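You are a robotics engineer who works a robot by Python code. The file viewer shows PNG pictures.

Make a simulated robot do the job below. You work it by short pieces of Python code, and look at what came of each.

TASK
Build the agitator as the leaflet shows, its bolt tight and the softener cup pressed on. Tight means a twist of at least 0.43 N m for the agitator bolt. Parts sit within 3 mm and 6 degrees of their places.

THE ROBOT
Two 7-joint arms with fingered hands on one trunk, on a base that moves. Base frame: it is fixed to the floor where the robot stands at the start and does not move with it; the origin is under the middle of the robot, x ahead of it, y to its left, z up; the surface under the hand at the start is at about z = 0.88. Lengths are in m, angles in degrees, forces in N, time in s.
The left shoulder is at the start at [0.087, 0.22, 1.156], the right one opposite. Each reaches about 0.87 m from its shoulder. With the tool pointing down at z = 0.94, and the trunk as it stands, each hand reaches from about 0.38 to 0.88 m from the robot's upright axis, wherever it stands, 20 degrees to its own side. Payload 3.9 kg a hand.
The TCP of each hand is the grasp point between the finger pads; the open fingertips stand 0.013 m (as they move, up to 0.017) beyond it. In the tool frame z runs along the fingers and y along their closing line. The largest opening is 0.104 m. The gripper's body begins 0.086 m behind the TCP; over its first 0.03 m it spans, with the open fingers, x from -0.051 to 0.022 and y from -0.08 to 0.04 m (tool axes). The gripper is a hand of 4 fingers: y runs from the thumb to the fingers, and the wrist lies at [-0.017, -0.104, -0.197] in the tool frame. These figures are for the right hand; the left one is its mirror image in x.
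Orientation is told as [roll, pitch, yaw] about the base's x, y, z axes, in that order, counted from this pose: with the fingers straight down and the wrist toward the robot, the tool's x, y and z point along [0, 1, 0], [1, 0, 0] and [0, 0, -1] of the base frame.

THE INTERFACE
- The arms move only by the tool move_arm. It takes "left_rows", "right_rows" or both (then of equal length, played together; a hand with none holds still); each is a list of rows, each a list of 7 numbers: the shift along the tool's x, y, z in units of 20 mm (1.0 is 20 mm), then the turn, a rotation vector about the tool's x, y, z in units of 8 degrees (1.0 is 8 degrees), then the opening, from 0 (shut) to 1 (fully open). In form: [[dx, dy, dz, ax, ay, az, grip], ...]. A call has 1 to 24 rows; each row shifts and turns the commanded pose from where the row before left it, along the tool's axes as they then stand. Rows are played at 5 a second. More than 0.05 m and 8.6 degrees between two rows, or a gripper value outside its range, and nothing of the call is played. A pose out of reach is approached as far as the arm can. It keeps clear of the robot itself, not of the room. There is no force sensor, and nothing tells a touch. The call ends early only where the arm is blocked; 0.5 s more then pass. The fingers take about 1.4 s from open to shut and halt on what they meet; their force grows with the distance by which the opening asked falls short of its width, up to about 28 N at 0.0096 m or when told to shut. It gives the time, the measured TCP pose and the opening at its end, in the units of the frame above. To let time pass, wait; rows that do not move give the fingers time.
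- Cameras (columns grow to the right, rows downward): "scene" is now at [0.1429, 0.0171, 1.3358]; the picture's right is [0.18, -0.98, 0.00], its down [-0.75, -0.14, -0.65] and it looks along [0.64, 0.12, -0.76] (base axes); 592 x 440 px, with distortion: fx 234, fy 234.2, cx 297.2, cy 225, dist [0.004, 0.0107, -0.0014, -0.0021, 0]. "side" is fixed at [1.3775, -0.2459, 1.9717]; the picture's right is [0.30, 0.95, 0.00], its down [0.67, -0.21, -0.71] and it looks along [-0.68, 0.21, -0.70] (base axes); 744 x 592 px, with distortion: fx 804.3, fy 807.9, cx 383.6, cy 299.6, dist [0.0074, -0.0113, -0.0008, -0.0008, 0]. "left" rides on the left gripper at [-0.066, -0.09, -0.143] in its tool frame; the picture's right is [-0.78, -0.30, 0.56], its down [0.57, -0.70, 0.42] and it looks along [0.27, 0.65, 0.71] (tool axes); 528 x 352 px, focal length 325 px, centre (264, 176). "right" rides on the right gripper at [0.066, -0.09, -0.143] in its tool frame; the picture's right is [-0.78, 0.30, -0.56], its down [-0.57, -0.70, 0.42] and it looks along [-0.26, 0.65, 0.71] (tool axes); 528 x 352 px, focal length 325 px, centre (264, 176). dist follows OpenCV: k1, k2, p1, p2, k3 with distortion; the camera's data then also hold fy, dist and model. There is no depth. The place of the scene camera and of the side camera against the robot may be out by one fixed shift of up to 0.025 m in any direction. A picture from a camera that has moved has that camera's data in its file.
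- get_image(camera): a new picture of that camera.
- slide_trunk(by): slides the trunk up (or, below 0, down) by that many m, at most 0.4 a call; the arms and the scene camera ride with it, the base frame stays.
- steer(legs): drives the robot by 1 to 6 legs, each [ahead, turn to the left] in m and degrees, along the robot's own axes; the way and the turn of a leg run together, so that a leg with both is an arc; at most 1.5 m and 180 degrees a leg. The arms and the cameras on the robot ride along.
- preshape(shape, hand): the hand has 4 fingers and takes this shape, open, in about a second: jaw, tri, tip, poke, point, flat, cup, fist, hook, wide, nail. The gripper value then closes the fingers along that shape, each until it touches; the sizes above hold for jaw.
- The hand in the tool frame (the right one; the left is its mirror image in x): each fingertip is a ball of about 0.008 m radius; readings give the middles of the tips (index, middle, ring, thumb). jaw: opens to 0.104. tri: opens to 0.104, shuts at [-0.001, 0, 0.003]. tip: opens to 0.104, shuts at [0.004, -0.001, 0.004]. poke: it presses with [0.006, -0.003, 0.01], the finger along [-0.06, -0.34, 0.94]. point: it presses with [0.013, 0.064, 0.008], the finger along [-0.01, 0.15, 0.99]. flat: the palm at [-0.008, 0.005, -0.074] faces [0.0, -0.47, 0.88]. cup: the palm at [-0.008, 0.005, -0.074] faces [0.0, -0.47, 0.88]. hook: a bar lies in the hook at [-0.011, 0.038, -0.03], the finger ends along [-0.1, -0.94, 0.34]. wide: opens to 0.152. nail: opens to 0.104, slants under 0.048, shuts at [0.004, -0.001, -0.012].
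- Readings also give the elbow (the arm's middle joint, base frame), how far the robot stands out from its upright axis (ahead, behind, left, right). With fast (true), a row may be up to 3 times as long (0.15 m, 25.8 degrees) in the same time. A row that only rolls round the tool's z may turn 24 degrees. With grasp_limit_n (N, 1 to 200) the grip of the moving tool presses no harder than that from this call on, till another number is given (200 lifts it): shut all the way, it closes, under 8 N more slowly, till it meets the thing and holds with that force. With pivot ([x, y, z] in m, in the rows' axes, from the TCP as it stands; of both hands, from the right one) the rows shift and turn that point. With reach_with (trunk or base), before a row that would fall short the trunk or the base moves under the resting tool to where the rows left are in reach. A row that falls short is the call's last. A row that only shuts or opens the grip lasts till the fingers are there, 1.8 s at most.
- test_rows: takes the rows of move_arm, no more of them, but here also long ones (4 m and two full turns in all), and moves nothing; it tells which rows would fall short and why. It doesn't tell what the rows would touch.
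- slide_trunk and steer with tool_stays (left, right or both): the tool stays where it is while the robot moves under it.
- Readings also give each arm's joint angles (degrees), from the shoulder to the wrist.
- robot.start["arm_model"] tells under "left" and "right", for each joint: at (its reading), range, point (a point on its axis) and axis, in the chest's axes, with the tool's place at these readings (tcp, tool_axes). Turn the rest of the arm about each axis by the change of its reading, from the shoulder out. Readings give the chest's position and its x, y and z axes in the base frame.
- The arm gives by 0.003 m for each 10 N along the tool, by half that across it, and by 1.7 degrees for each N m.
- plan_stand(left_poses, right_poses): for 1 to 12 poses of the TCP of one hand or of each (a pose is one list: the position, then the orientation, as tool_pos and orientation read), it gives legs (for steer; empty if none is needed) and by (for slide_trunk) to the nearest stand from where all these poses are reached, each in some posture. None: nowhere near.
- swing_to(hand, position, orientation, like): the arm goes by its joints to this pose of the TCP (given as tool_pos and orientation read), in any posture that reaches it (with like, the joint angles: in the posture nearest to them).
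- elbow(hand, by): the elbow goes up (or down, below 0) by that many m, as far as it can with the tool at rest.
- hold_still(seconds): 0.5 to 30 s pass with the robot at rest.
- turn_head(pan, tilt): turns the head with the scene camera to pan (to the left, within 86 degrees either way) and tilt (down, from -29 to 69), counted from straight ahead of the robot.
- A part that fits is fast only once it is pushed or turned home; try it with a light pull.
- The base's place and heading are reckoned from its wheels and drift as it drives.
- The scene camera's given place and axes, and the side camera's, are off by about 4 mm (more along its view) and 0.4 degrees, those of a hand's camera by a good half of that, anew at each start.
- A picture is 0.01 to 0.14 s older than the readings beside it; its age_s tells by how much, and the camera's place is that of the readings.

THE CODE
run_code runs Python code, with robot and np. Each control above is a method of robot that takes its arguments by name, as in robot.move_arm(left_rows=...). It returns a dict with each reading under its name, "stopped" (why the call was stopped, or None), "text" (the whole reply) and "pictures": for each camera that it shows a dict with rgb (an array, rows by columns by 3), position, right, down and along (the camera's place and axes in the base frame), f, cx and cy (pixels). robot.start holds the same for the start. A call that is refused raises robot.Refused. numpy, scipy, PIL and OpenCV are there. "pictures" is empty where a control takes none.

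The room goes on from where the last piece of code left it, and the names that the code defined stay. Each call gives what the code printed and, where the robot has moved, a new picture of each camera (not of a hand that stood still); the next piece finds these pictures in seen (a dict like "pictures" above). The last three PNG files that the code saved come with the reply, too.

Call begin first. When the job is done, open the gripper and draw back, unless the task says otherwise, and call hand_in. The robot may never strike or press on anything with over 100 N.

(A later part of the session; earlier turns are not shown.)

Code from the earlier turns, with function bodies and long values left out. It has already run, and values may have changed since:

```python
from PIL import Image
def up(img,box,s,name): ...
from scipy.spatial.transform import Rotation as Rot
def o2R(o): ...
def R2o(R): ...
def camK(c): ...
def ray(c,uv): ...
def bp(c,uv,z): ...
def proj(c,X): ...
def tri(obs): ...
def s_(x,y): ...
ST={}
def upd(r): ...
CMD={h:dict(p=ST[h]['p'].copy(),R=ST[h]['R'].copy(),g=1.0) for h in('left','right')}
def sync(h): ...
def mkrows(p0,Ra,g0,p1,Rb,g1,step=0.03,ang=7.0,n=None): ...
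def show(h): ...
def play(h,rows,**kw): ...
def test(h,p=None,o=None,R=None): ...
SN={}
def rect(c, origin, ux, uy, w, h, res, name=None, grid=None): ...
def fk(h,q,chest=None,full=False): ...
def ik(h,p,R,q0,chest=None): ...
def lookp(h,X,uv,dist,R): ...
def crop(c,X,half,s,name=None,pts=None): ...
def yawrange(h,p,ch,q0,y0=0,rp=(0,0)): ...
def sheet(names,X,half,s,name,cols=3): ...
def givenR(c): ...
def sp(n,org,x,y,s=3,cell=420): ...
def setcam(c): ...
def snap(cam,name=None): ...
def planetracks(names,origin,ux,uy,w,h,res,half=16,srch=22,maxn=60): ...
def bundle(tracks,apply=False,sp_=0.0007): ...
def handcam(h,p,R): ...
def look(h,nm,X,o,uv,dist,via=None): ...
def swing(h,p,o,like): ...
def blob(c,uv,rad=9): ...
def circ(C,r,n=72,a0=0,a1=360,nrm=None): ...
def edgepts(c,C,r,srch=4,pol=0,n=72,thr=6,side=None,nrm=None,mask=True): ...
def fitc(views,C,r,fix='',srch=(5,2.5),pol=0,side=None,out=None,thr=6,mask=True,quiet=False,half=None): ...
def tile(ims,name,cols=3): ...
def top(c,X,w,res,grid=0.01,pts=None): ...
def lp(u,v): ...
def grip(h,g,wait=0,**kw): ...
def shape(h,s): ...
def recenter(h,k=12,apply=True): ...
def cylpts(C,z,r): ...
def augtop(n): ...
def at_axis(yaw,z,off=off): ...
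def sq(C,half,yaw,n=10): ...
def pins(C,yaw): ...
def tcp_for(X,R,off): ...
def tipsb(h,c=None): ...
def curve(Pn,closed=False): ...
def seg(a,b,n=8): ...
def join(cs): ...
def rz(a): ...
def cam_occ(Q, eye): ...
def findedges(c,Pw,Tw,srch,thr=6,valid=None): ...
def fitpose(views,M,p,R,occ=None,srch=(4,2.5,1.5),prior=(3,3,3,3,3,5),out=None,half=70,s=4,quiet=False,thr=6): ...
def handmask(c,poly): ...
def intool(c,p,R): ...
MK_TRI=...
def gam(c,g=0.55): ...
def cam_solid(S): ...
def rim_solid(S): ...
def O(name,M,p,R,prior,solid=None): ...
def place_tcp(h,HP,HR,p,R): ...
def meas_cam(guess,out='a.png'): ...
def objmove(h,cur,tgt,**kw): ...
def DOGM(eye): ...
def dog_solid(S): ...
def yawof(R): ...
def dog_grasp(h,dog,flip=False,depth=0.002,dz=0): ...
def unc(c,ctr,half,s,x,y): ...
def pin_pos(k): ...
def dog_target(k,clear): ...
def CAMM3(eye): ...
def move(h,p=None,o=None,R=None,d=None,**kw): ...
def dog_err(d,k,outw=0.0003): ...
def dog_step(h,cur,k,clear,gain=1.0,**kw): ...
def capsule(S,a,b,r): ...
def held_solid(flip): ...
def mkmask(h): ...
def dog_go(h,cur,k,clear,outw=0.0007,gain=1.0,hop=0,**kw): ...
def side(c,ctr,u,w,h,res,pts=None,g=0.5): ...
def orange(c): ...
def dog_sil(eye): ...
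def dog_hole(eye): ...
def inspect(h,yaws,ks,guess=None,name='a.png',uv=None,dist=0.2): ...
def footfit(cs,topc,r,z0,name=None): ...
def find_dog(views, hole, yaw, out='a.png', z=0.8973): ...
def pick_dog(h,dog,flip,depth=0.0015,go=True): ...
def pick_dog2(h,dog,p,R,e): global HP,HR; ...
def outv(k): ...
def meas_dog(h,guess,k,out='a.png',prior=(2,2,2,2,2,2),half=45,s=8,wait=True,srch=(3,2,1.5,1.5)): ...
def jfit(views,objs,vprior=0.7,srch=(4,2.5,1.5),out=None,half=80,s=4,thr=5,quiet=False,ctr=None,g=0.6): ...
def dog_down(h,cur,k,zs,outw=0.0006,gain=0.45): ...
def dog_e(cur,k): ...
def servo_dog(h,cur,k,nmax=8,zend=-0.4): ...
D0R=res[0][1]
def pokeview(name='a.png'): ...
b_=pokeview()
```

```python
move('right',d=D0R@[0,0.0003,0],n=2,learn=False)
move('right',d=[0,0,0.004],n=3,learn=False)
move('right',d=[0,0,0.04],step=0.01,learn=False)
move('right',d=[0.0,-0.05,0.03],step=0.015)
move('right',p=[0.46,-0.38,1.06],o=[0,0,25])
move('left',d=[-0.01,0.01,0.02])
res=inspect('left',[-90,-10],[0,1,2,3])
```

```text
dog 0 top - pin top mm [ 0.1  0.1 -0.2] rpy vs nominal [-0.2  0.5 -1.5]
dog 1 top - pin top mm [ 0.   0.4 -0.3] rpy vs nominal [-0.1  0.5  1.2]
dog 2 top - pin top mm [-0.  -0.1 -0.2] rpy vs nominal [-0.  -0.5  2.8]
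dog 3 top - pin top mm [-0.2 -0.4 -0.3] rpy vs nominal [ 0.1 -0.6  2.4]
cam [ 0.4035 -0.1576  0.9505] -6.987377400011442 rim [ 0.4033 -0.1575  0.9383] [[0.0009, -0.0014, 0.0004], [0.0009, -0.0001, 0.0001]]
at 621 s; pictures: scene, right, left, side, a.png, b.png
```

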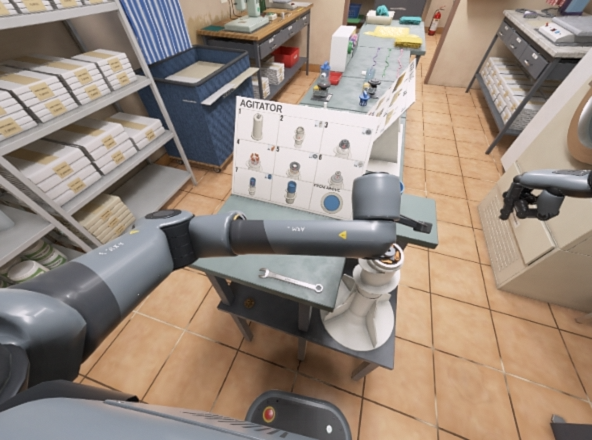

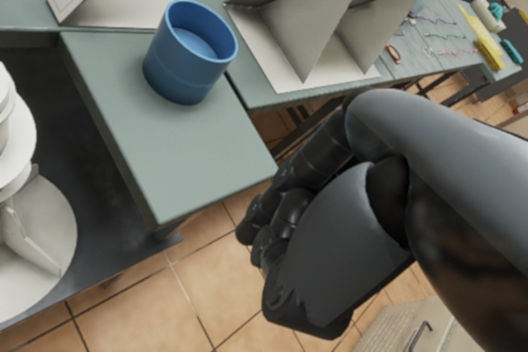

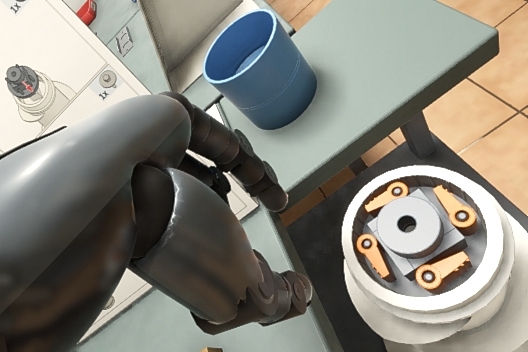

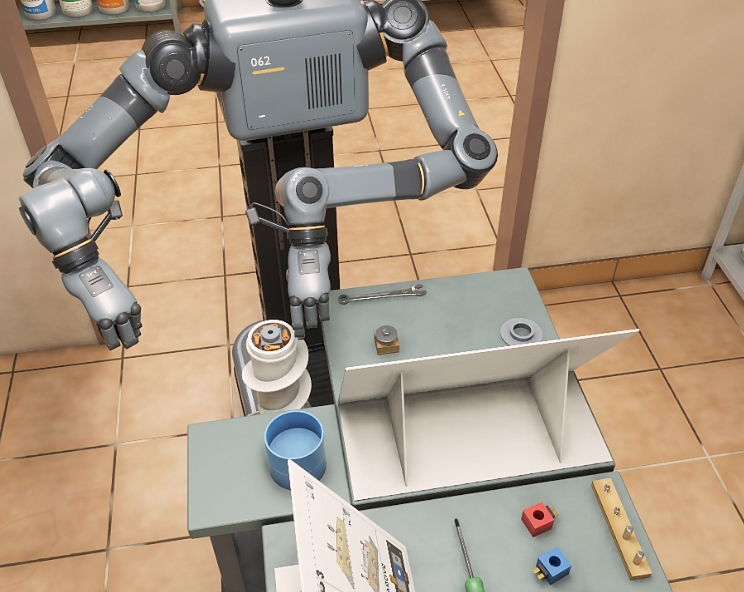

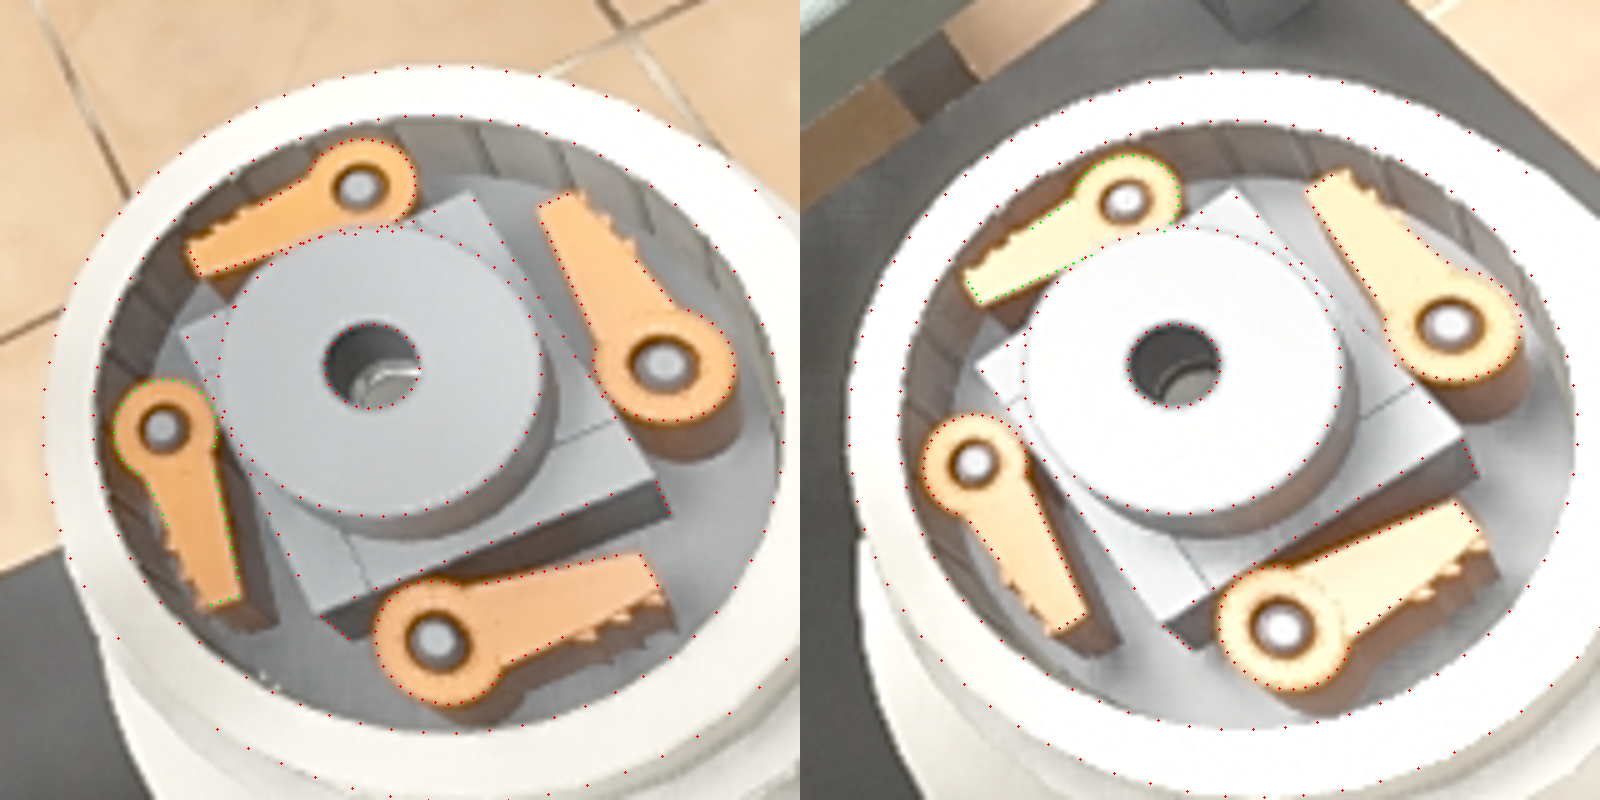

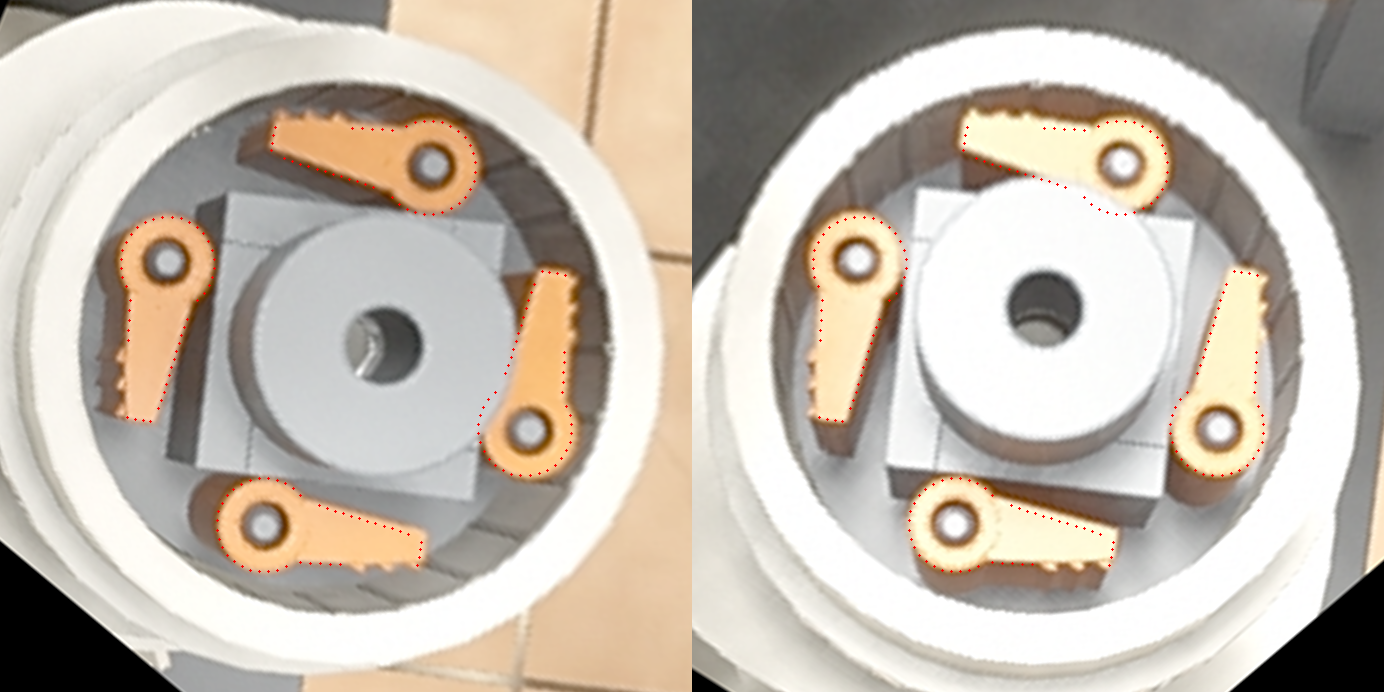

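```python
RIM=res[-1][0]
move('left',d=[0,0.06,0.05]);move('left',p=[0.42,0.2,1.06],o=[0,0,-20])
shape('left','tri');grip('left',0.6,grasp_limit_n=8)
RG=np.array([0.481,0.294,0.8942])
look('left','rg1',RG,[0,0,-60],(410,230),0.21)
look('left','rg2',RG,[0,0,10],(410,230),0.21)
a=fitc(['rg1','rg2'],RG,0.021,out='a.png',srch=(6,3,2))
b=fitc(['rg1','rg2'],RG-[0,0,0.0085],0.039,out='b.png',srch=(6,3,2))
```

```text
rg1 tcp [0.539  0.3146 0.9458] cam [0.4409 0.3587 1.0899] every row is in reach
left fingertips at
rg2 tcp [0.4814 0.3555 0.9458] cam [0.4065 0.2785 1.0899] every row is in reach
left fingertips at
circle [0.4799 0.2941 0.8963 0.0212] n 144 med 0.1
circle [0.4799 0.294  0.8883 0.0386] n 144 med 0.09
at 633 s; pictures: scene, left, side, a.png, b.png
```

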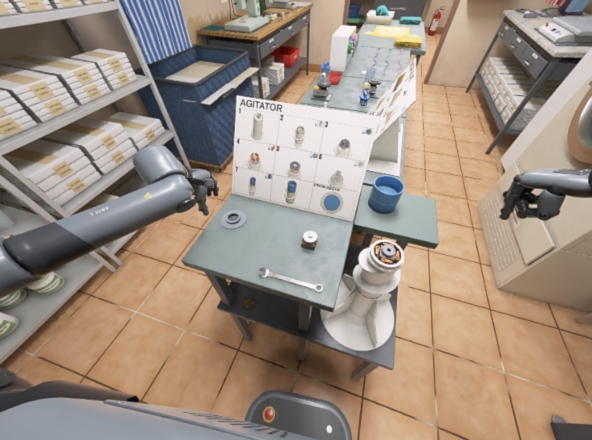

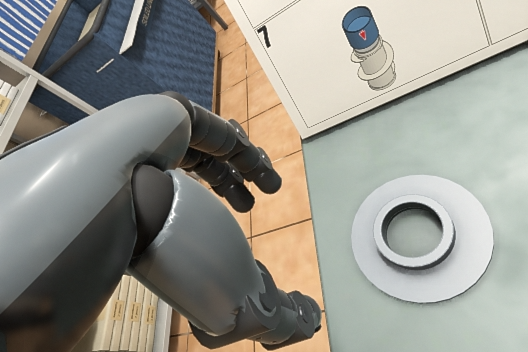

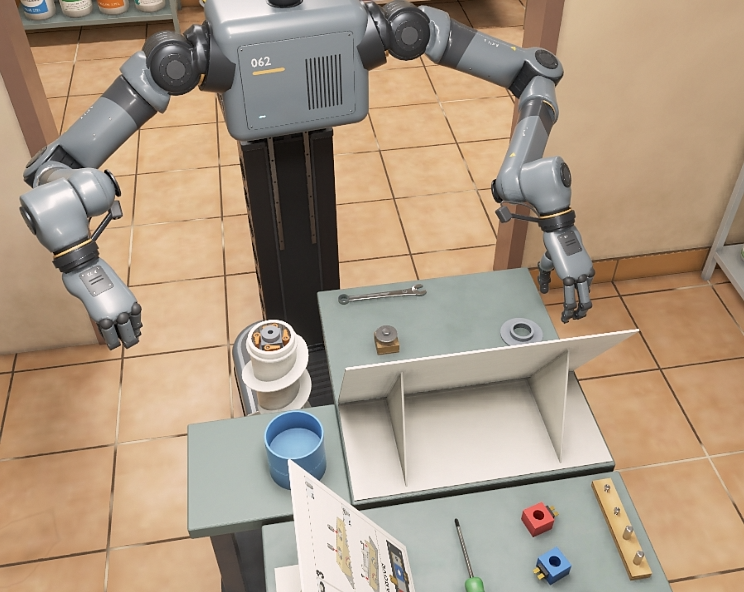

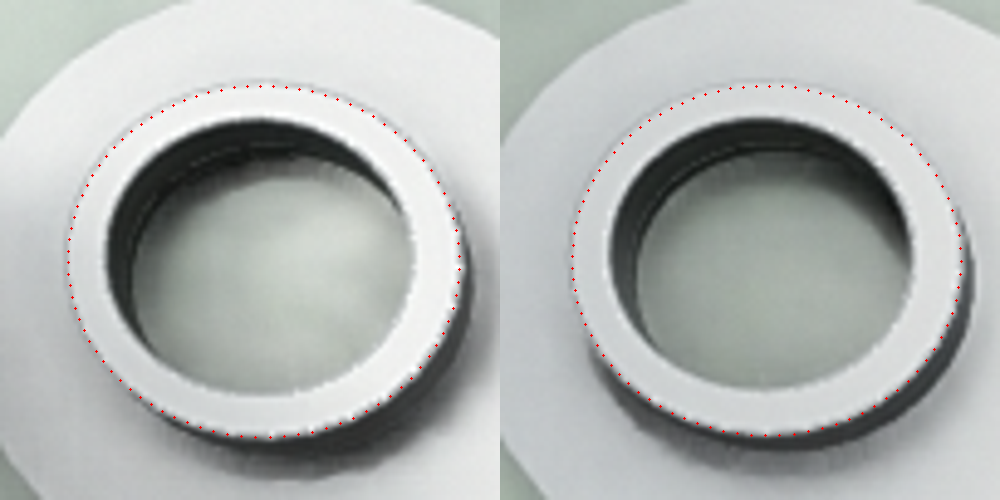

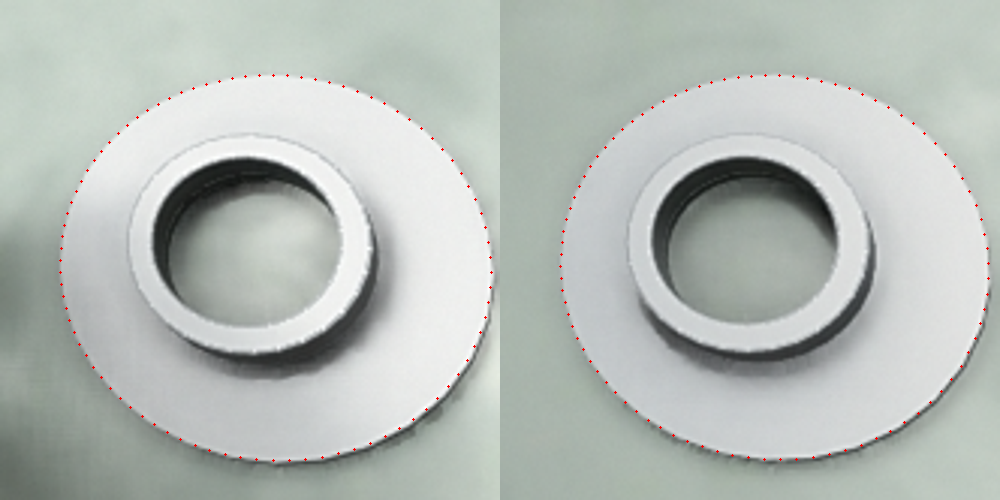

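```python
a=fitc(['rg1','rg2'],[0.48,0.294,0.8945],0.0214,fix='z',srch=(4,2));ai=fitc(['rg1','rg2'],[0.48,0.294,0.8945],0.0168,fix='z',srch=(3,2));b=fitc(['rg1','rg2'],[0.48,0.294,0.8864],0.039,fix='z',srch=(4,2))
RGM=join([curve(circ([0,0,0],a[3],48),True),curve(circ([0,0,0],ai[3],40),True),curve(circ([0,0,-0.0081],b[3],60),True)])
RI_,RO_,RD_=ai[3],a[3],b[3]
def ring_solid(S):
    r=np.linalg.norm(S[...,:2],axis=-1);z=S[...,2]
    return (r>RI_+0.0003)&(((r<RO_-0.0003)&(z<-0.0003)&(z>-0.011))|((r<RD_-0.0003)&(z<-0.0084)&(z>-0.011)))
RG=a[:3].copy()
Rr=o2R([0,0,-45]);offr=np.array([0.0003,0.0008,0])
move('left',tcp_for(RG+[0,0,0.05],Rr,offr),R=Rr,g=0.52)
move('left',tcp_for(RG+[0,0,0.03],Rr,offr),step=0.01)
move('left',tcp_for(RG+[0,0,0.017],Rr,offr),step=0.004);upd(robot.hold_still(seconds=0.5))
print(ST['left']['tips'],ST['left']['gap'])
c=handmask(snap('left','rg3'),MK_TRI)
jfit(['rg3'],[O('ring',RGM,RG,np.eye(3),[.1,.1,.1,.05,.05,.05],ring_solid)],vprior=1.0,out='a.png',half=100,s=4)
e=c['ep']+jfit.shift[0]-tcp_for(RG+[0,0,0.017],Rr,offr);print(e*1000)
```

```text
circle [0.4805 0.2939 0.8945 0.0215] n 144 med 0.28
circle [0.4803 0.2935 0.8945 0.0169] n 144 med 0.23
circle [0.4803 0.2936 0.8864 0.039 ] n 144 med 0.24
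[[-0.01    0.0353  0.0046]
 [ 0.0111  0.0349  0.0036]
 [ 0.0306 -0.0075 -0.0539]
 [-0.0002 -0.0359  0.0028]] 0.0549
ring [0.4805 0.2939 0.8945] rpy [ 0. -0. -0.] n [86]
view shifts [[0.7, 0.2, -1.1]]
[ 0.9287  0.9352 -0.4846]
at 637 s; pictures: scene, left, side, a.png
```

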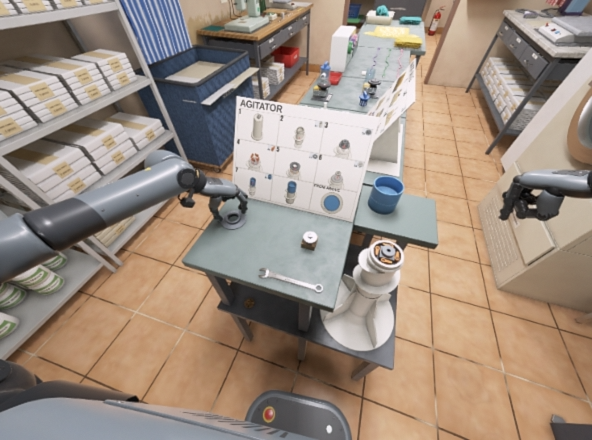

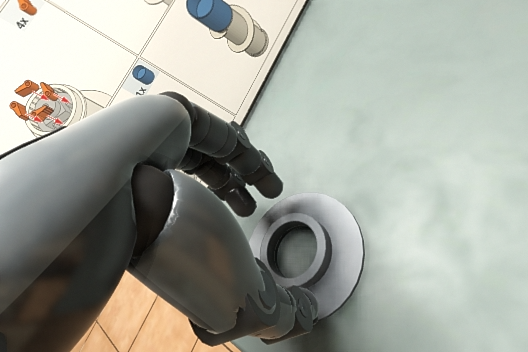

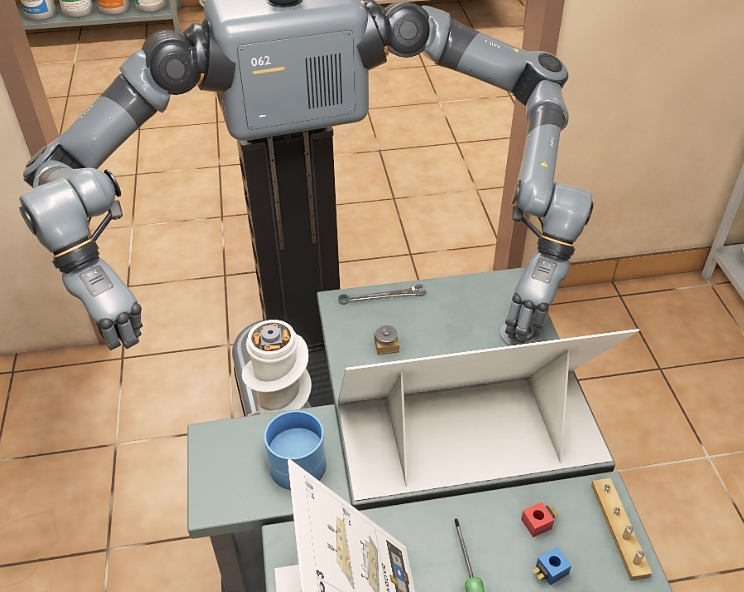

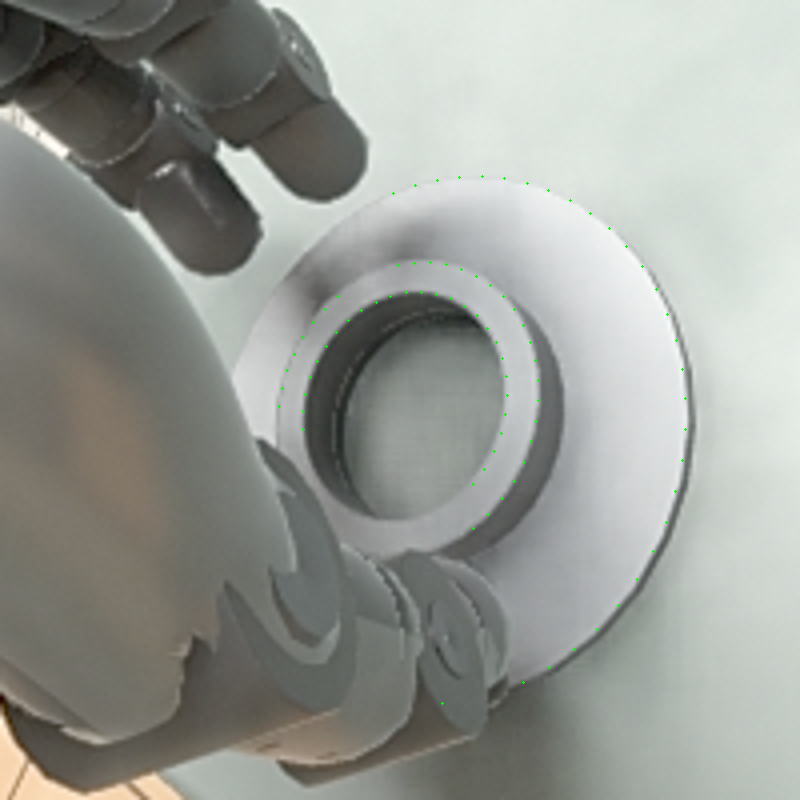

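```python
move('left',d=[-e[0],-e[1],-0.0135-e[2]*0.7],n=6,learn=False);robot.hold_still(seconds=0.5)
c1=handmask(snap('left','rg4'),MK_TRI)
grip('left',0.25,3,grasp_limit_n=8);print(ST['left']['gap'],ST['left']['tips'])
c2=handmask(snap('left','rg5'),MK_TRI)
move('left',d=[0,0,0.02],step=0.005);upd(robot.hold_still(seconds=1.5));print(ST['left']['gap'])
c=handmask(snap('left','rg6'),MK_TRI)
rs=jfit(['rg6'],[O('ring',RGM,RG+[0,0,0.02],np.eye(3),[2,2,2,3,3,.05],ring_solid)],vprior=0.01,out='a.png',half=100,s=4,srch=(6,4,2.5,1.5))
HP,HR=intool(c,*rs[0]);print(HP)
tile([crop(gam(SN[n],0.7),(275,240),90,3) for n in('rg4','rg5','rg6')],'b.png')
```

```text
0.0296 [[-0.0077  0.0196  0.003 ]
 [ 0.01    0.0211  0.0031]
 [ 0.0302 -0.0059 -0.0614]
 [-0.0005 -0.0222  0.0026]]
0.0289
ring [0.4821 0.2927 0.9155] rpy [1.  0.9 0. ] n [6]
view shifts [[-0.0, 0.0, -0.0]]
[0.0015 0.0037 0.0032]
at 644 s; pictures: scene, left, side, a.png, b.png
```

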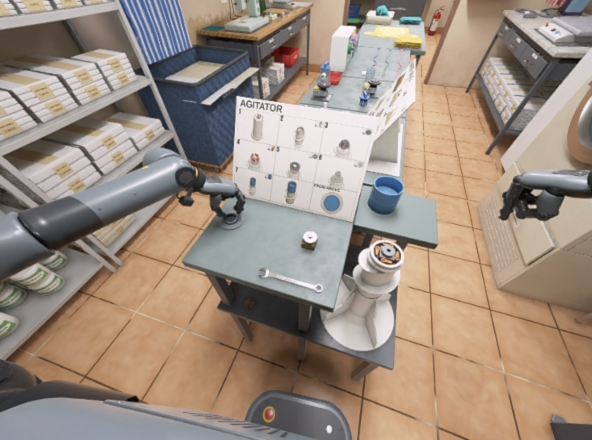

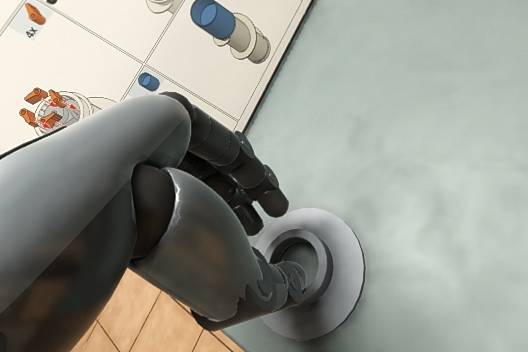

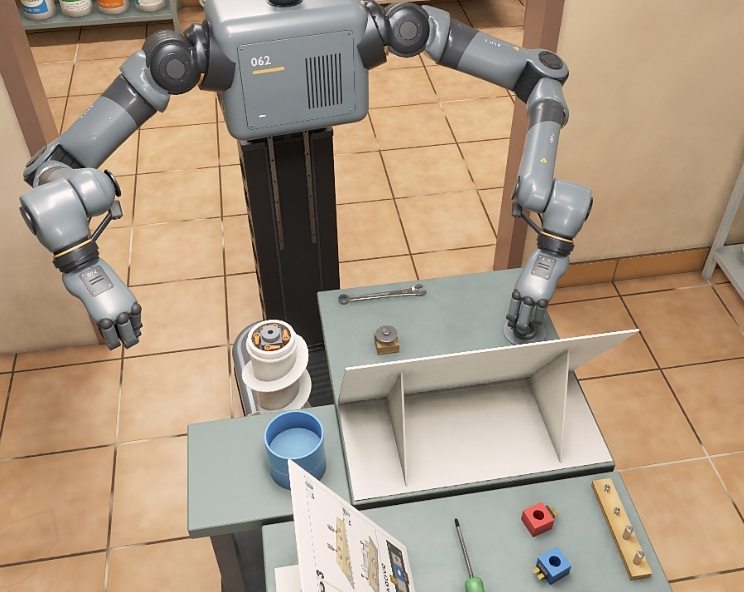

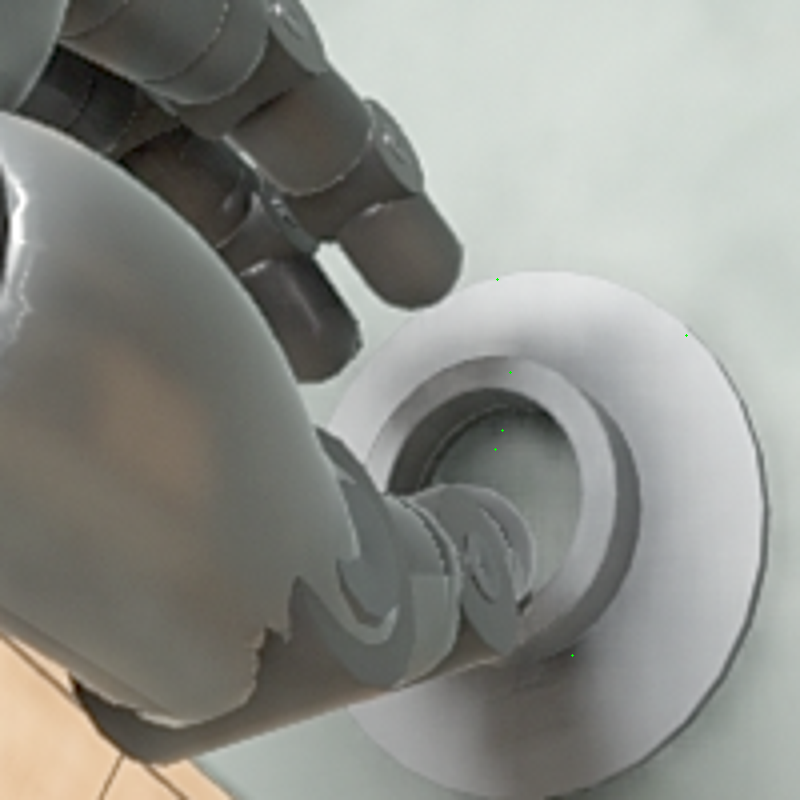

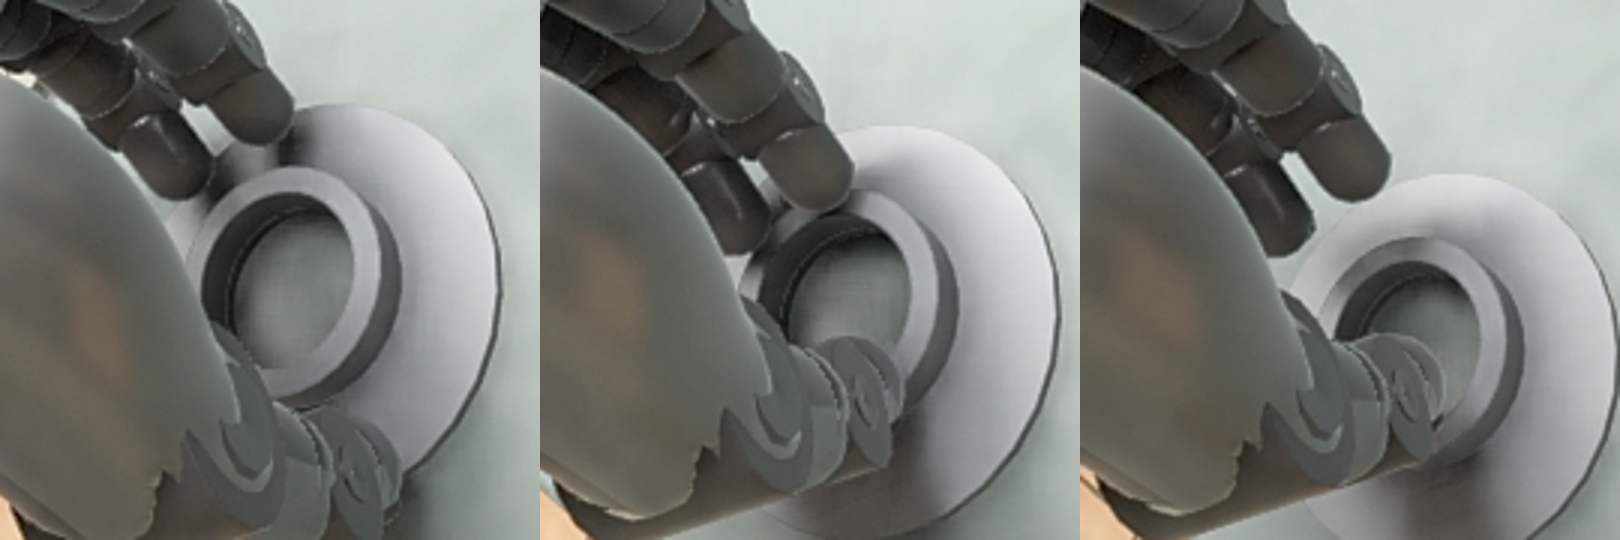

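```python
print(MK_TRI)
for n,dz in (('rg3',0),('rg4',0),('rg5',0),('rg6',0)):
    c=SN[n];g0=RG.copy()
    if n in('rg5','rg6'): g0=RG+Rr@[0,-0.004,0]
    c['mask']=c['mask']*0 if False else c['mask']
    rs=jfit([n],[O('ring',RGM,g0,np.eye(3),[5,5,5,.05,.05,.05],ring_solid)],vprior=0.01,srch=(8,5,3,1.5),out=n+'.png',half=100,s=3,quiet=True)
    print(n,'tcp',c['ep'],'ring',rs[0][0],'in tool',(intool(c,*rs[0])[0]*1000).round(1))
tile([np.array(Image.open(n+'.png')) for n in('rg3','rg4','rg5','rg6')],'a.png',cols=2)
```

```text
[[0, 145], [160, 85], [200, 95], [255, 140], [292, 205], [285, 218], [262, 222], [252, 244], [272, 262], [290, 258], [308, 272], [304, 305], [200, 330], [200, 352], [0, 352]]
rg3 tcp [0.48   0.295  0.9121] ring [0.4795 0.2938 0.8962] in tool [-1.1  0.5 15.9]
rg4 tcp [0.4785 0.294  0.8984] ring [0.4799 0.2935 0.8954] in tool [0.6 1.3 3. ]
rg5 tcp [0.4786 0.294  0.8995] ring [0.477  0.2963 0.8934] in tool [ 0.5 -2.7  6.2]
rg6 tcp [0.4785 0.2943 0.9186] ring [0.4785 0.3007 0.8946] in tool [ 4.7 -4.4 24. ]
at 644 s; pictures: rg5.png, rg6.png, a.png
```

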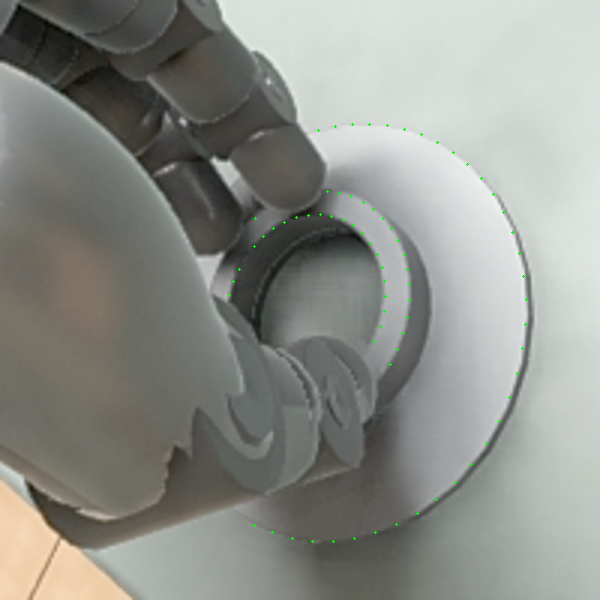

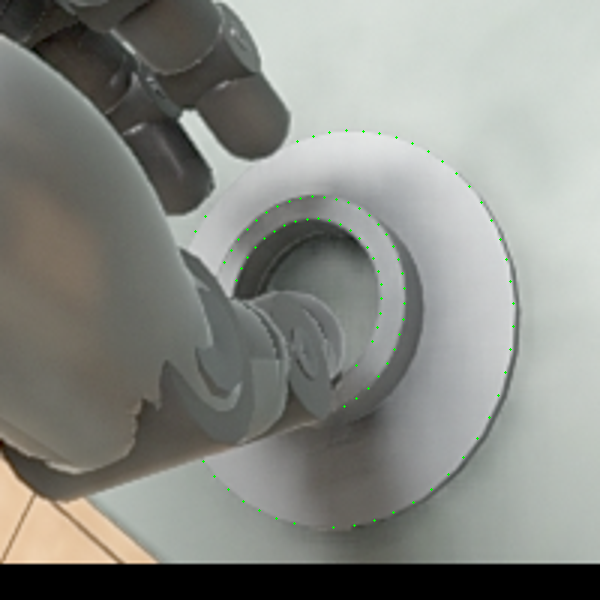

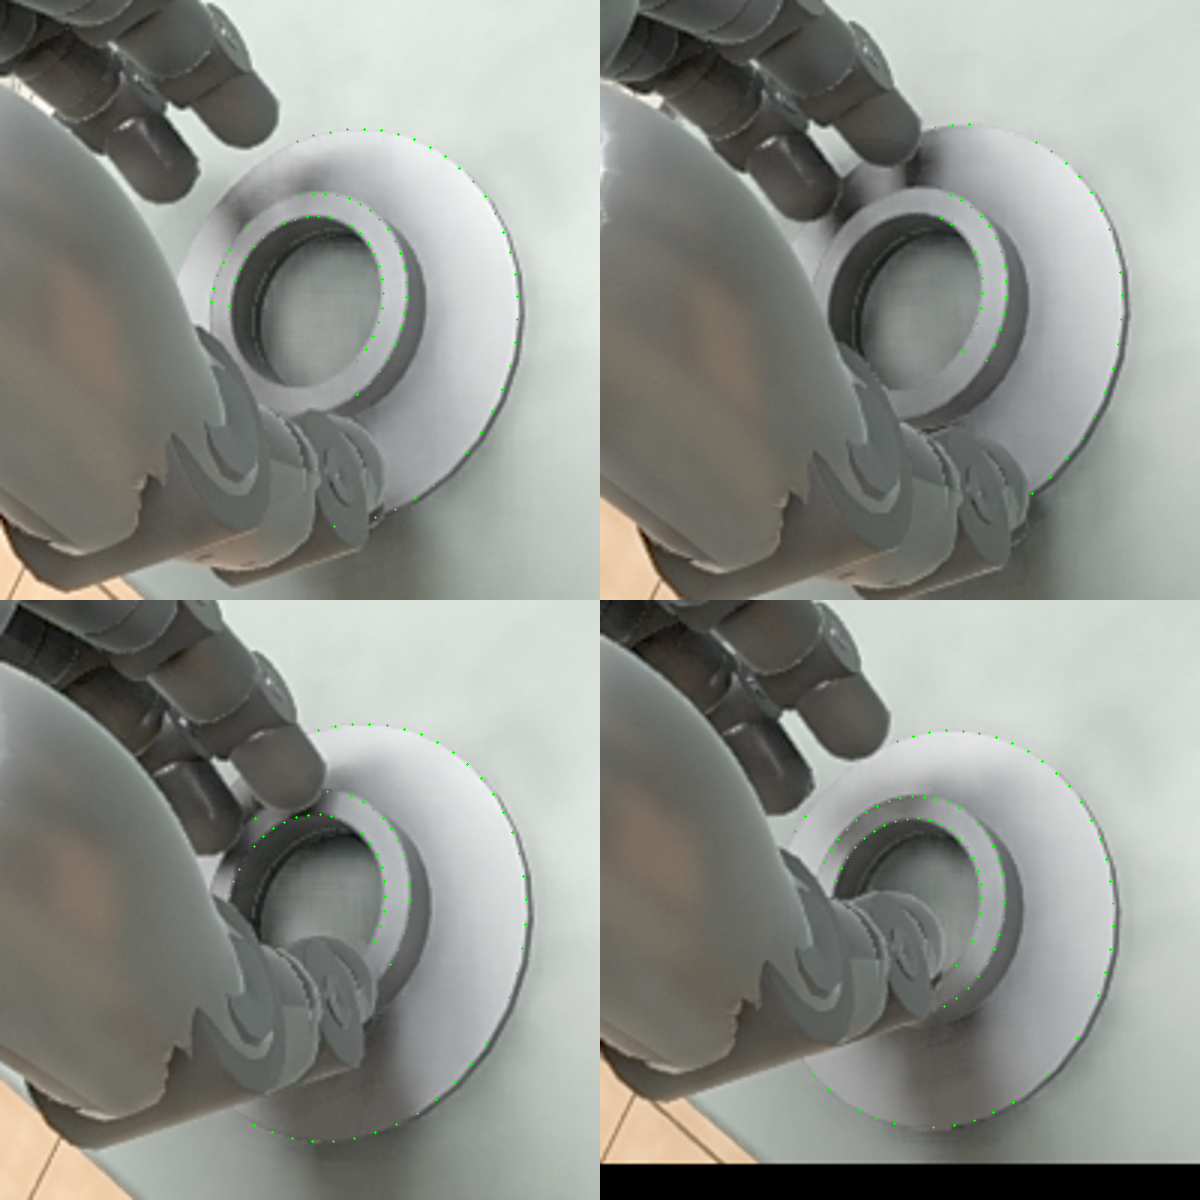

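```python
grip('left',0.5,2)
move('left',d=[0,0,0.004],learn=False);upd(robot.hold_still(seconds=0.5));print(ST['left']['tips'])
def ring_rel(name,g0,prior=(5,5,0.3,.05,.05,.05),out='a.png'):
    c=handmask(snap('left',name),MK_TRI)
    rs=jfit([name],[O('ring',RGM,g0,np.eye(3),prior,ring_solid)],vprior=0.3,srch=(8,5,3,1.5),out=out,half=100,s=4,quiet=True)
    hp=intool(c,rs[0][0]-jfit.shift[0],rs[0][1])
    print(name,'tcp',c['ep'],'ring',rs[0][0],'in tool',(hp[0]*1000).round(1),'rpy',Rot.from_matrix(rs[0][1]).as_euler('xyz',degrees=True).round(1));return rs[0]
RG=ring_rel('rg7',[0.4785,0.3007,0.8945])[0]
Rr=o2R([0,0,-45])@Rot.from_euler('x',1.0,degrees=True).as_matrix().T
print('thumb vs finger heights',(Rr@np.array([0,-0.029,0.003]))[2],(Rr@np.array([0,0.028,0.004]))[2])
move('left',tcp_for(RG+[0,0,0.012],Rr,offr),R=Rr,step=0.004);robot.hold_still(seconds=0.5)
r_=ring_rel('rg8',RG,prior=(1,1,.3,.05,.05,.05))
```

```text
[[-0.0098  0.0326  0.0029]
 [ 0.0111  0.0345  0.0034]
 [ 0.0292 -0.0073 -0.0535]
 [ 0.     -0.0343  0.0019]]
rg7 tcp [0.4785 0.2941 0.9227] ring [0.4784 0.3005 0.8947] in tool [ 4.5 -4.5 27.9] rpy [-0. -0.  0.]
thumb vs finger heights -0.003505662872150396 -0.0035107234003816266
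rg8 tcp [0.4765 0.3017 0.9066] ring [0.4788 0.3013 0.8948] in tool [ 1.4  1.7 11.6] rpy [ 0. -0. -0.]
at 648 s; pictures: scene, left, side, a.png
```

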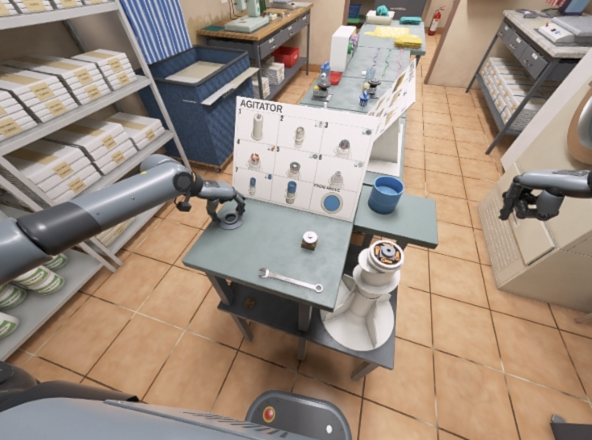

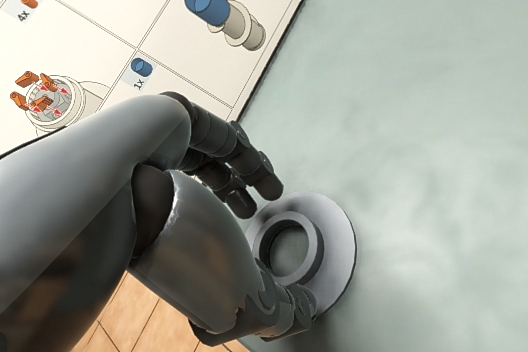

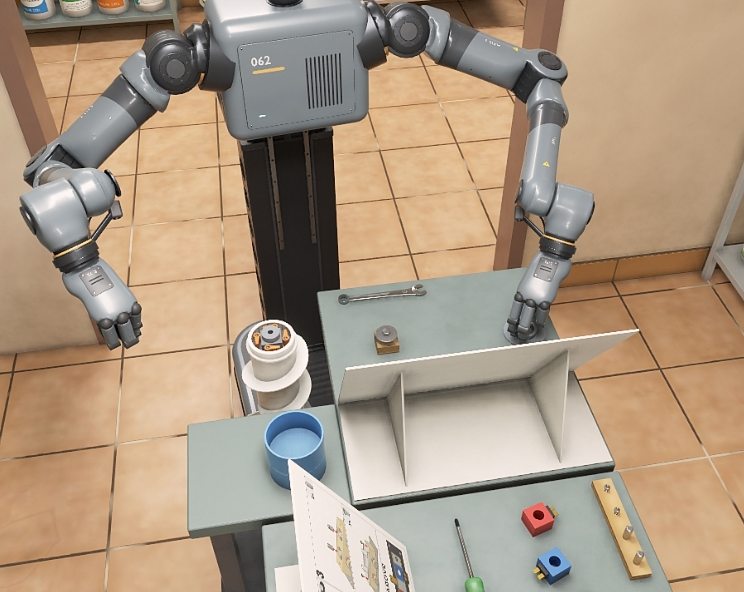

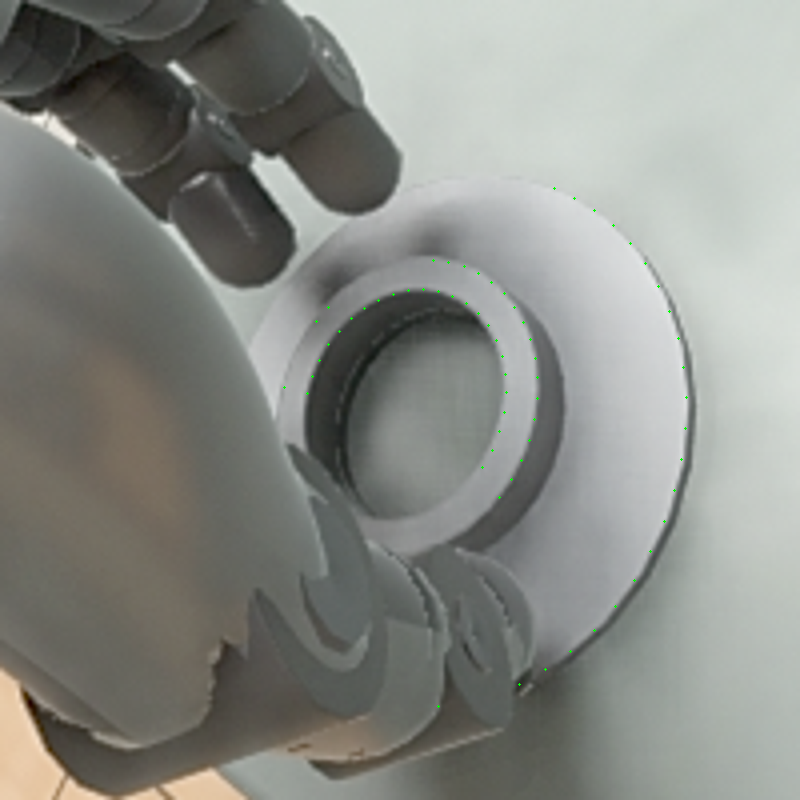

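```python
move('left',d=Rr@np.array([0.0009,0.0009,0.0])+[0,0,-0.0076],n=5,learn=False);upd(robot.hold_still(seconds=0.5));r_=ring_rel('rg9',r_[0],prior=(1,1,.3,.05,.05,.05));print(CMD['left']['p'],ST['left']['tips'][[0,1,3]].round(4).tolist())
for i in range(2):
    move('left',d=[0,0,-0.0016],n=2,learn=False);upd(robot.hold_still(seconds=0.5));r_=ring_rel('rg1%d'%i,r_[0],prior=(1,1,.3,.05,.05,.05));print(CMD['left']['p'],ST['left']['tips'][[0,1,3]].round(4).tolist())
tile([crop(gam(SN[n],0.7),(275,240),80,3) for n in('rg9','rg10','rg11')],'b.png')
```

```text
rg9 tcp [0.4783 0.3014 0.8982] ring [0.4778 0.3011 0.8948] in tool [-0.7 -0.2  3.5] rpy [ 0.  0. -0.]
[0.4786 0.3009 0.8991] [[-0.0098, 0.0326, 0.0029], [0.0111, 0.0345, 0.0034], [0.0, -0.0343, 0.0019]]
rg10 tcp [0.4784 0.3015 0.8967] ring [0.4788 0.3011 0.8949] in tool [-0.   0.6  1.6] rpy [-0. -0.  0.]
[0.4786 0.3009 0.8975] [[-0.0098, 0.0326, 0.0029], [0.0111, 0.0345, 0.0034], [0.0, -0.0343, 0.0019]]
rg11 tcp [0.4782 0.3013 0.8954] ring [0.4775 0.3016 0.8949] in tool [-0.3 -0.8  0.4] rpy [ 0. -0. -0.]
[0.4786 0.3009 0.8959] [[-0.0094, 0.0329, 0.0038], [0.0111, 0.0345, 0.0034], [0.0, -0.0358, 0.0034]]
at 652 s; pictures: scene, left, side, a.png, b.png
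```

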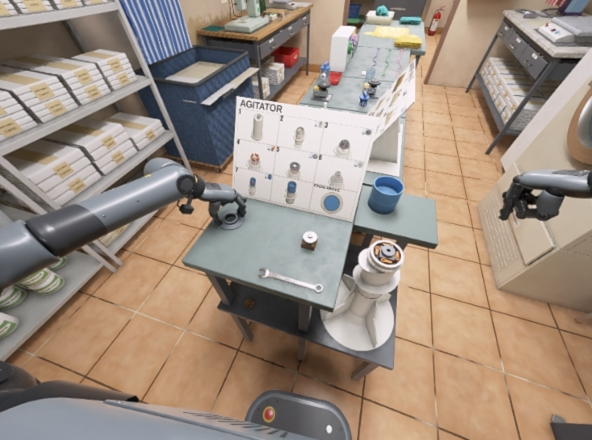

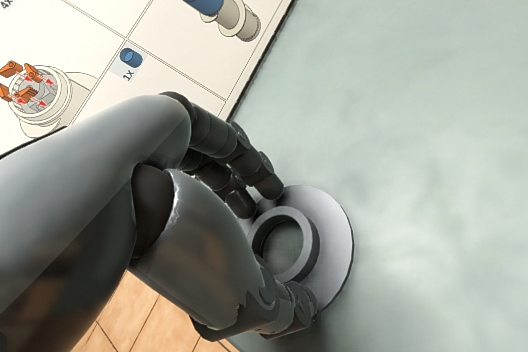

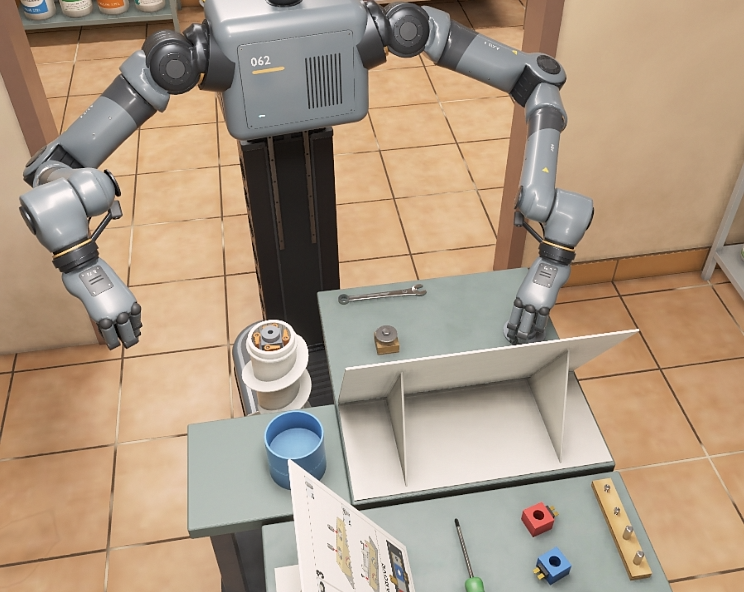

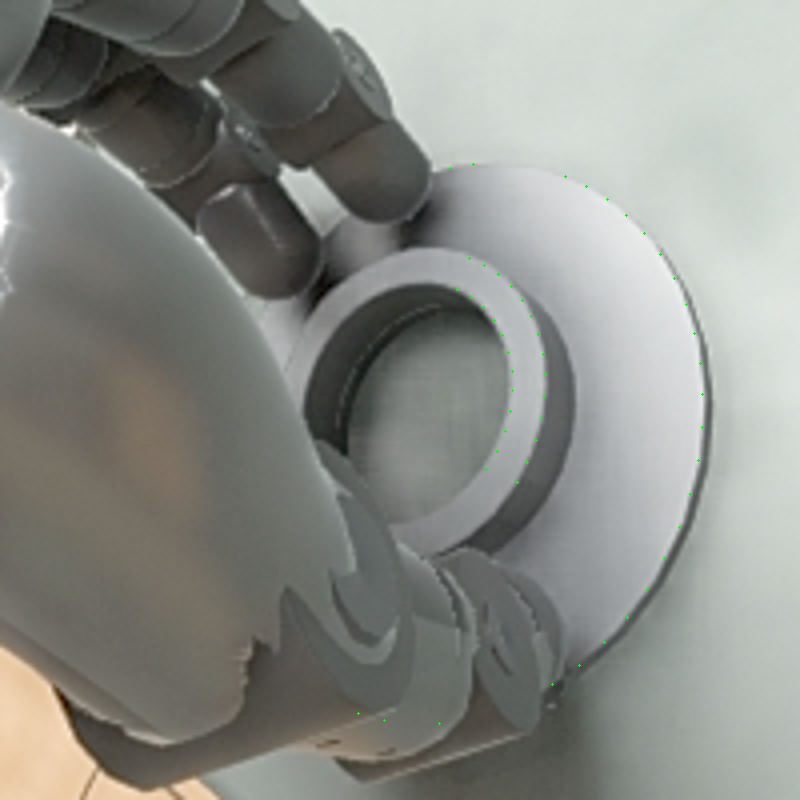

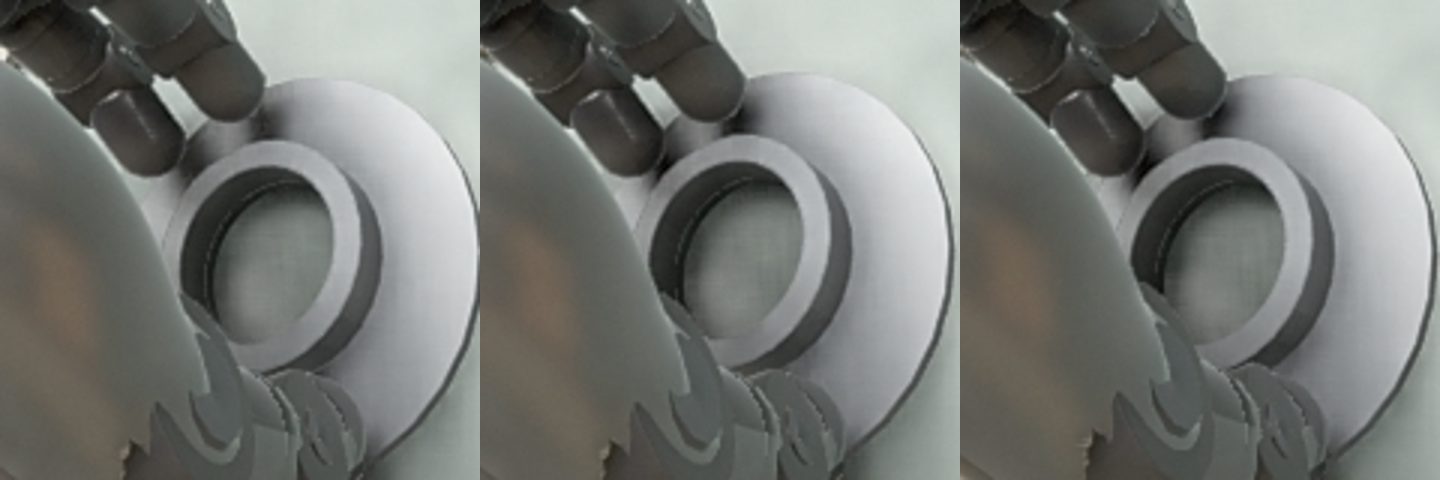

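```python
move('left',d=[0,0,0.0003],n=1,learn=False)
grip('left',0.34,3,grasp_limit_n=4);upd(robot.hold_still(seconds=0.5));print(ST['left']['gap'],ST['left']['tips'][[0,1,3]].round(4).tolist())
r_=ring_rel('rg12',r_[0],prior=(2,2,.3,.5,.5,.05))
move('left',d=[0,0,0.004],n=4,learn=False);move('left',d=[0,0,0.011],n=3,learn=False);upd(robot.hold_still(seconds=1.5));print(ST['left']['gap'],ST['left']['tips'][[0,1,3]].round(4).tolist())
r2=ring_rel('rg13',r_[0]+[0,0,0.015],prior=(2,2,2,3,3,.05))
tile([crop(gam(SN[n],0.7),(275,240),80,3) for n in('rg11','rg12','rg13')],'b.png')
```

```text
0.039 [[-0.0086, 0.0257, 0.0043], [0.0111, 0.0263, 0.0042], [-0.0005, -0.0283, 0.0025]]
rg12 tcp [0.4781 0.3014 0.8954] ring [0.4777 0.3018 0.895 ] in tool [-0.  -0.6  0.2] rpy [0.1 0.1 0. ]
0.039 [[-0.0086, 0.0257, 0.0043], [0.0111, 0.0263, 0.0042], [-0.0005, -0.0283, 0.0025]]
rg13 tcp [0.4785 0.3012 0.9106] ring [0.477  0.302  0.9126] in tool [-0.5 -1.6 -2. ] rpy [ 1.1 -0.4 -0. ]
at 658 s; pictures: scene, left, side, a.png, b.png
```

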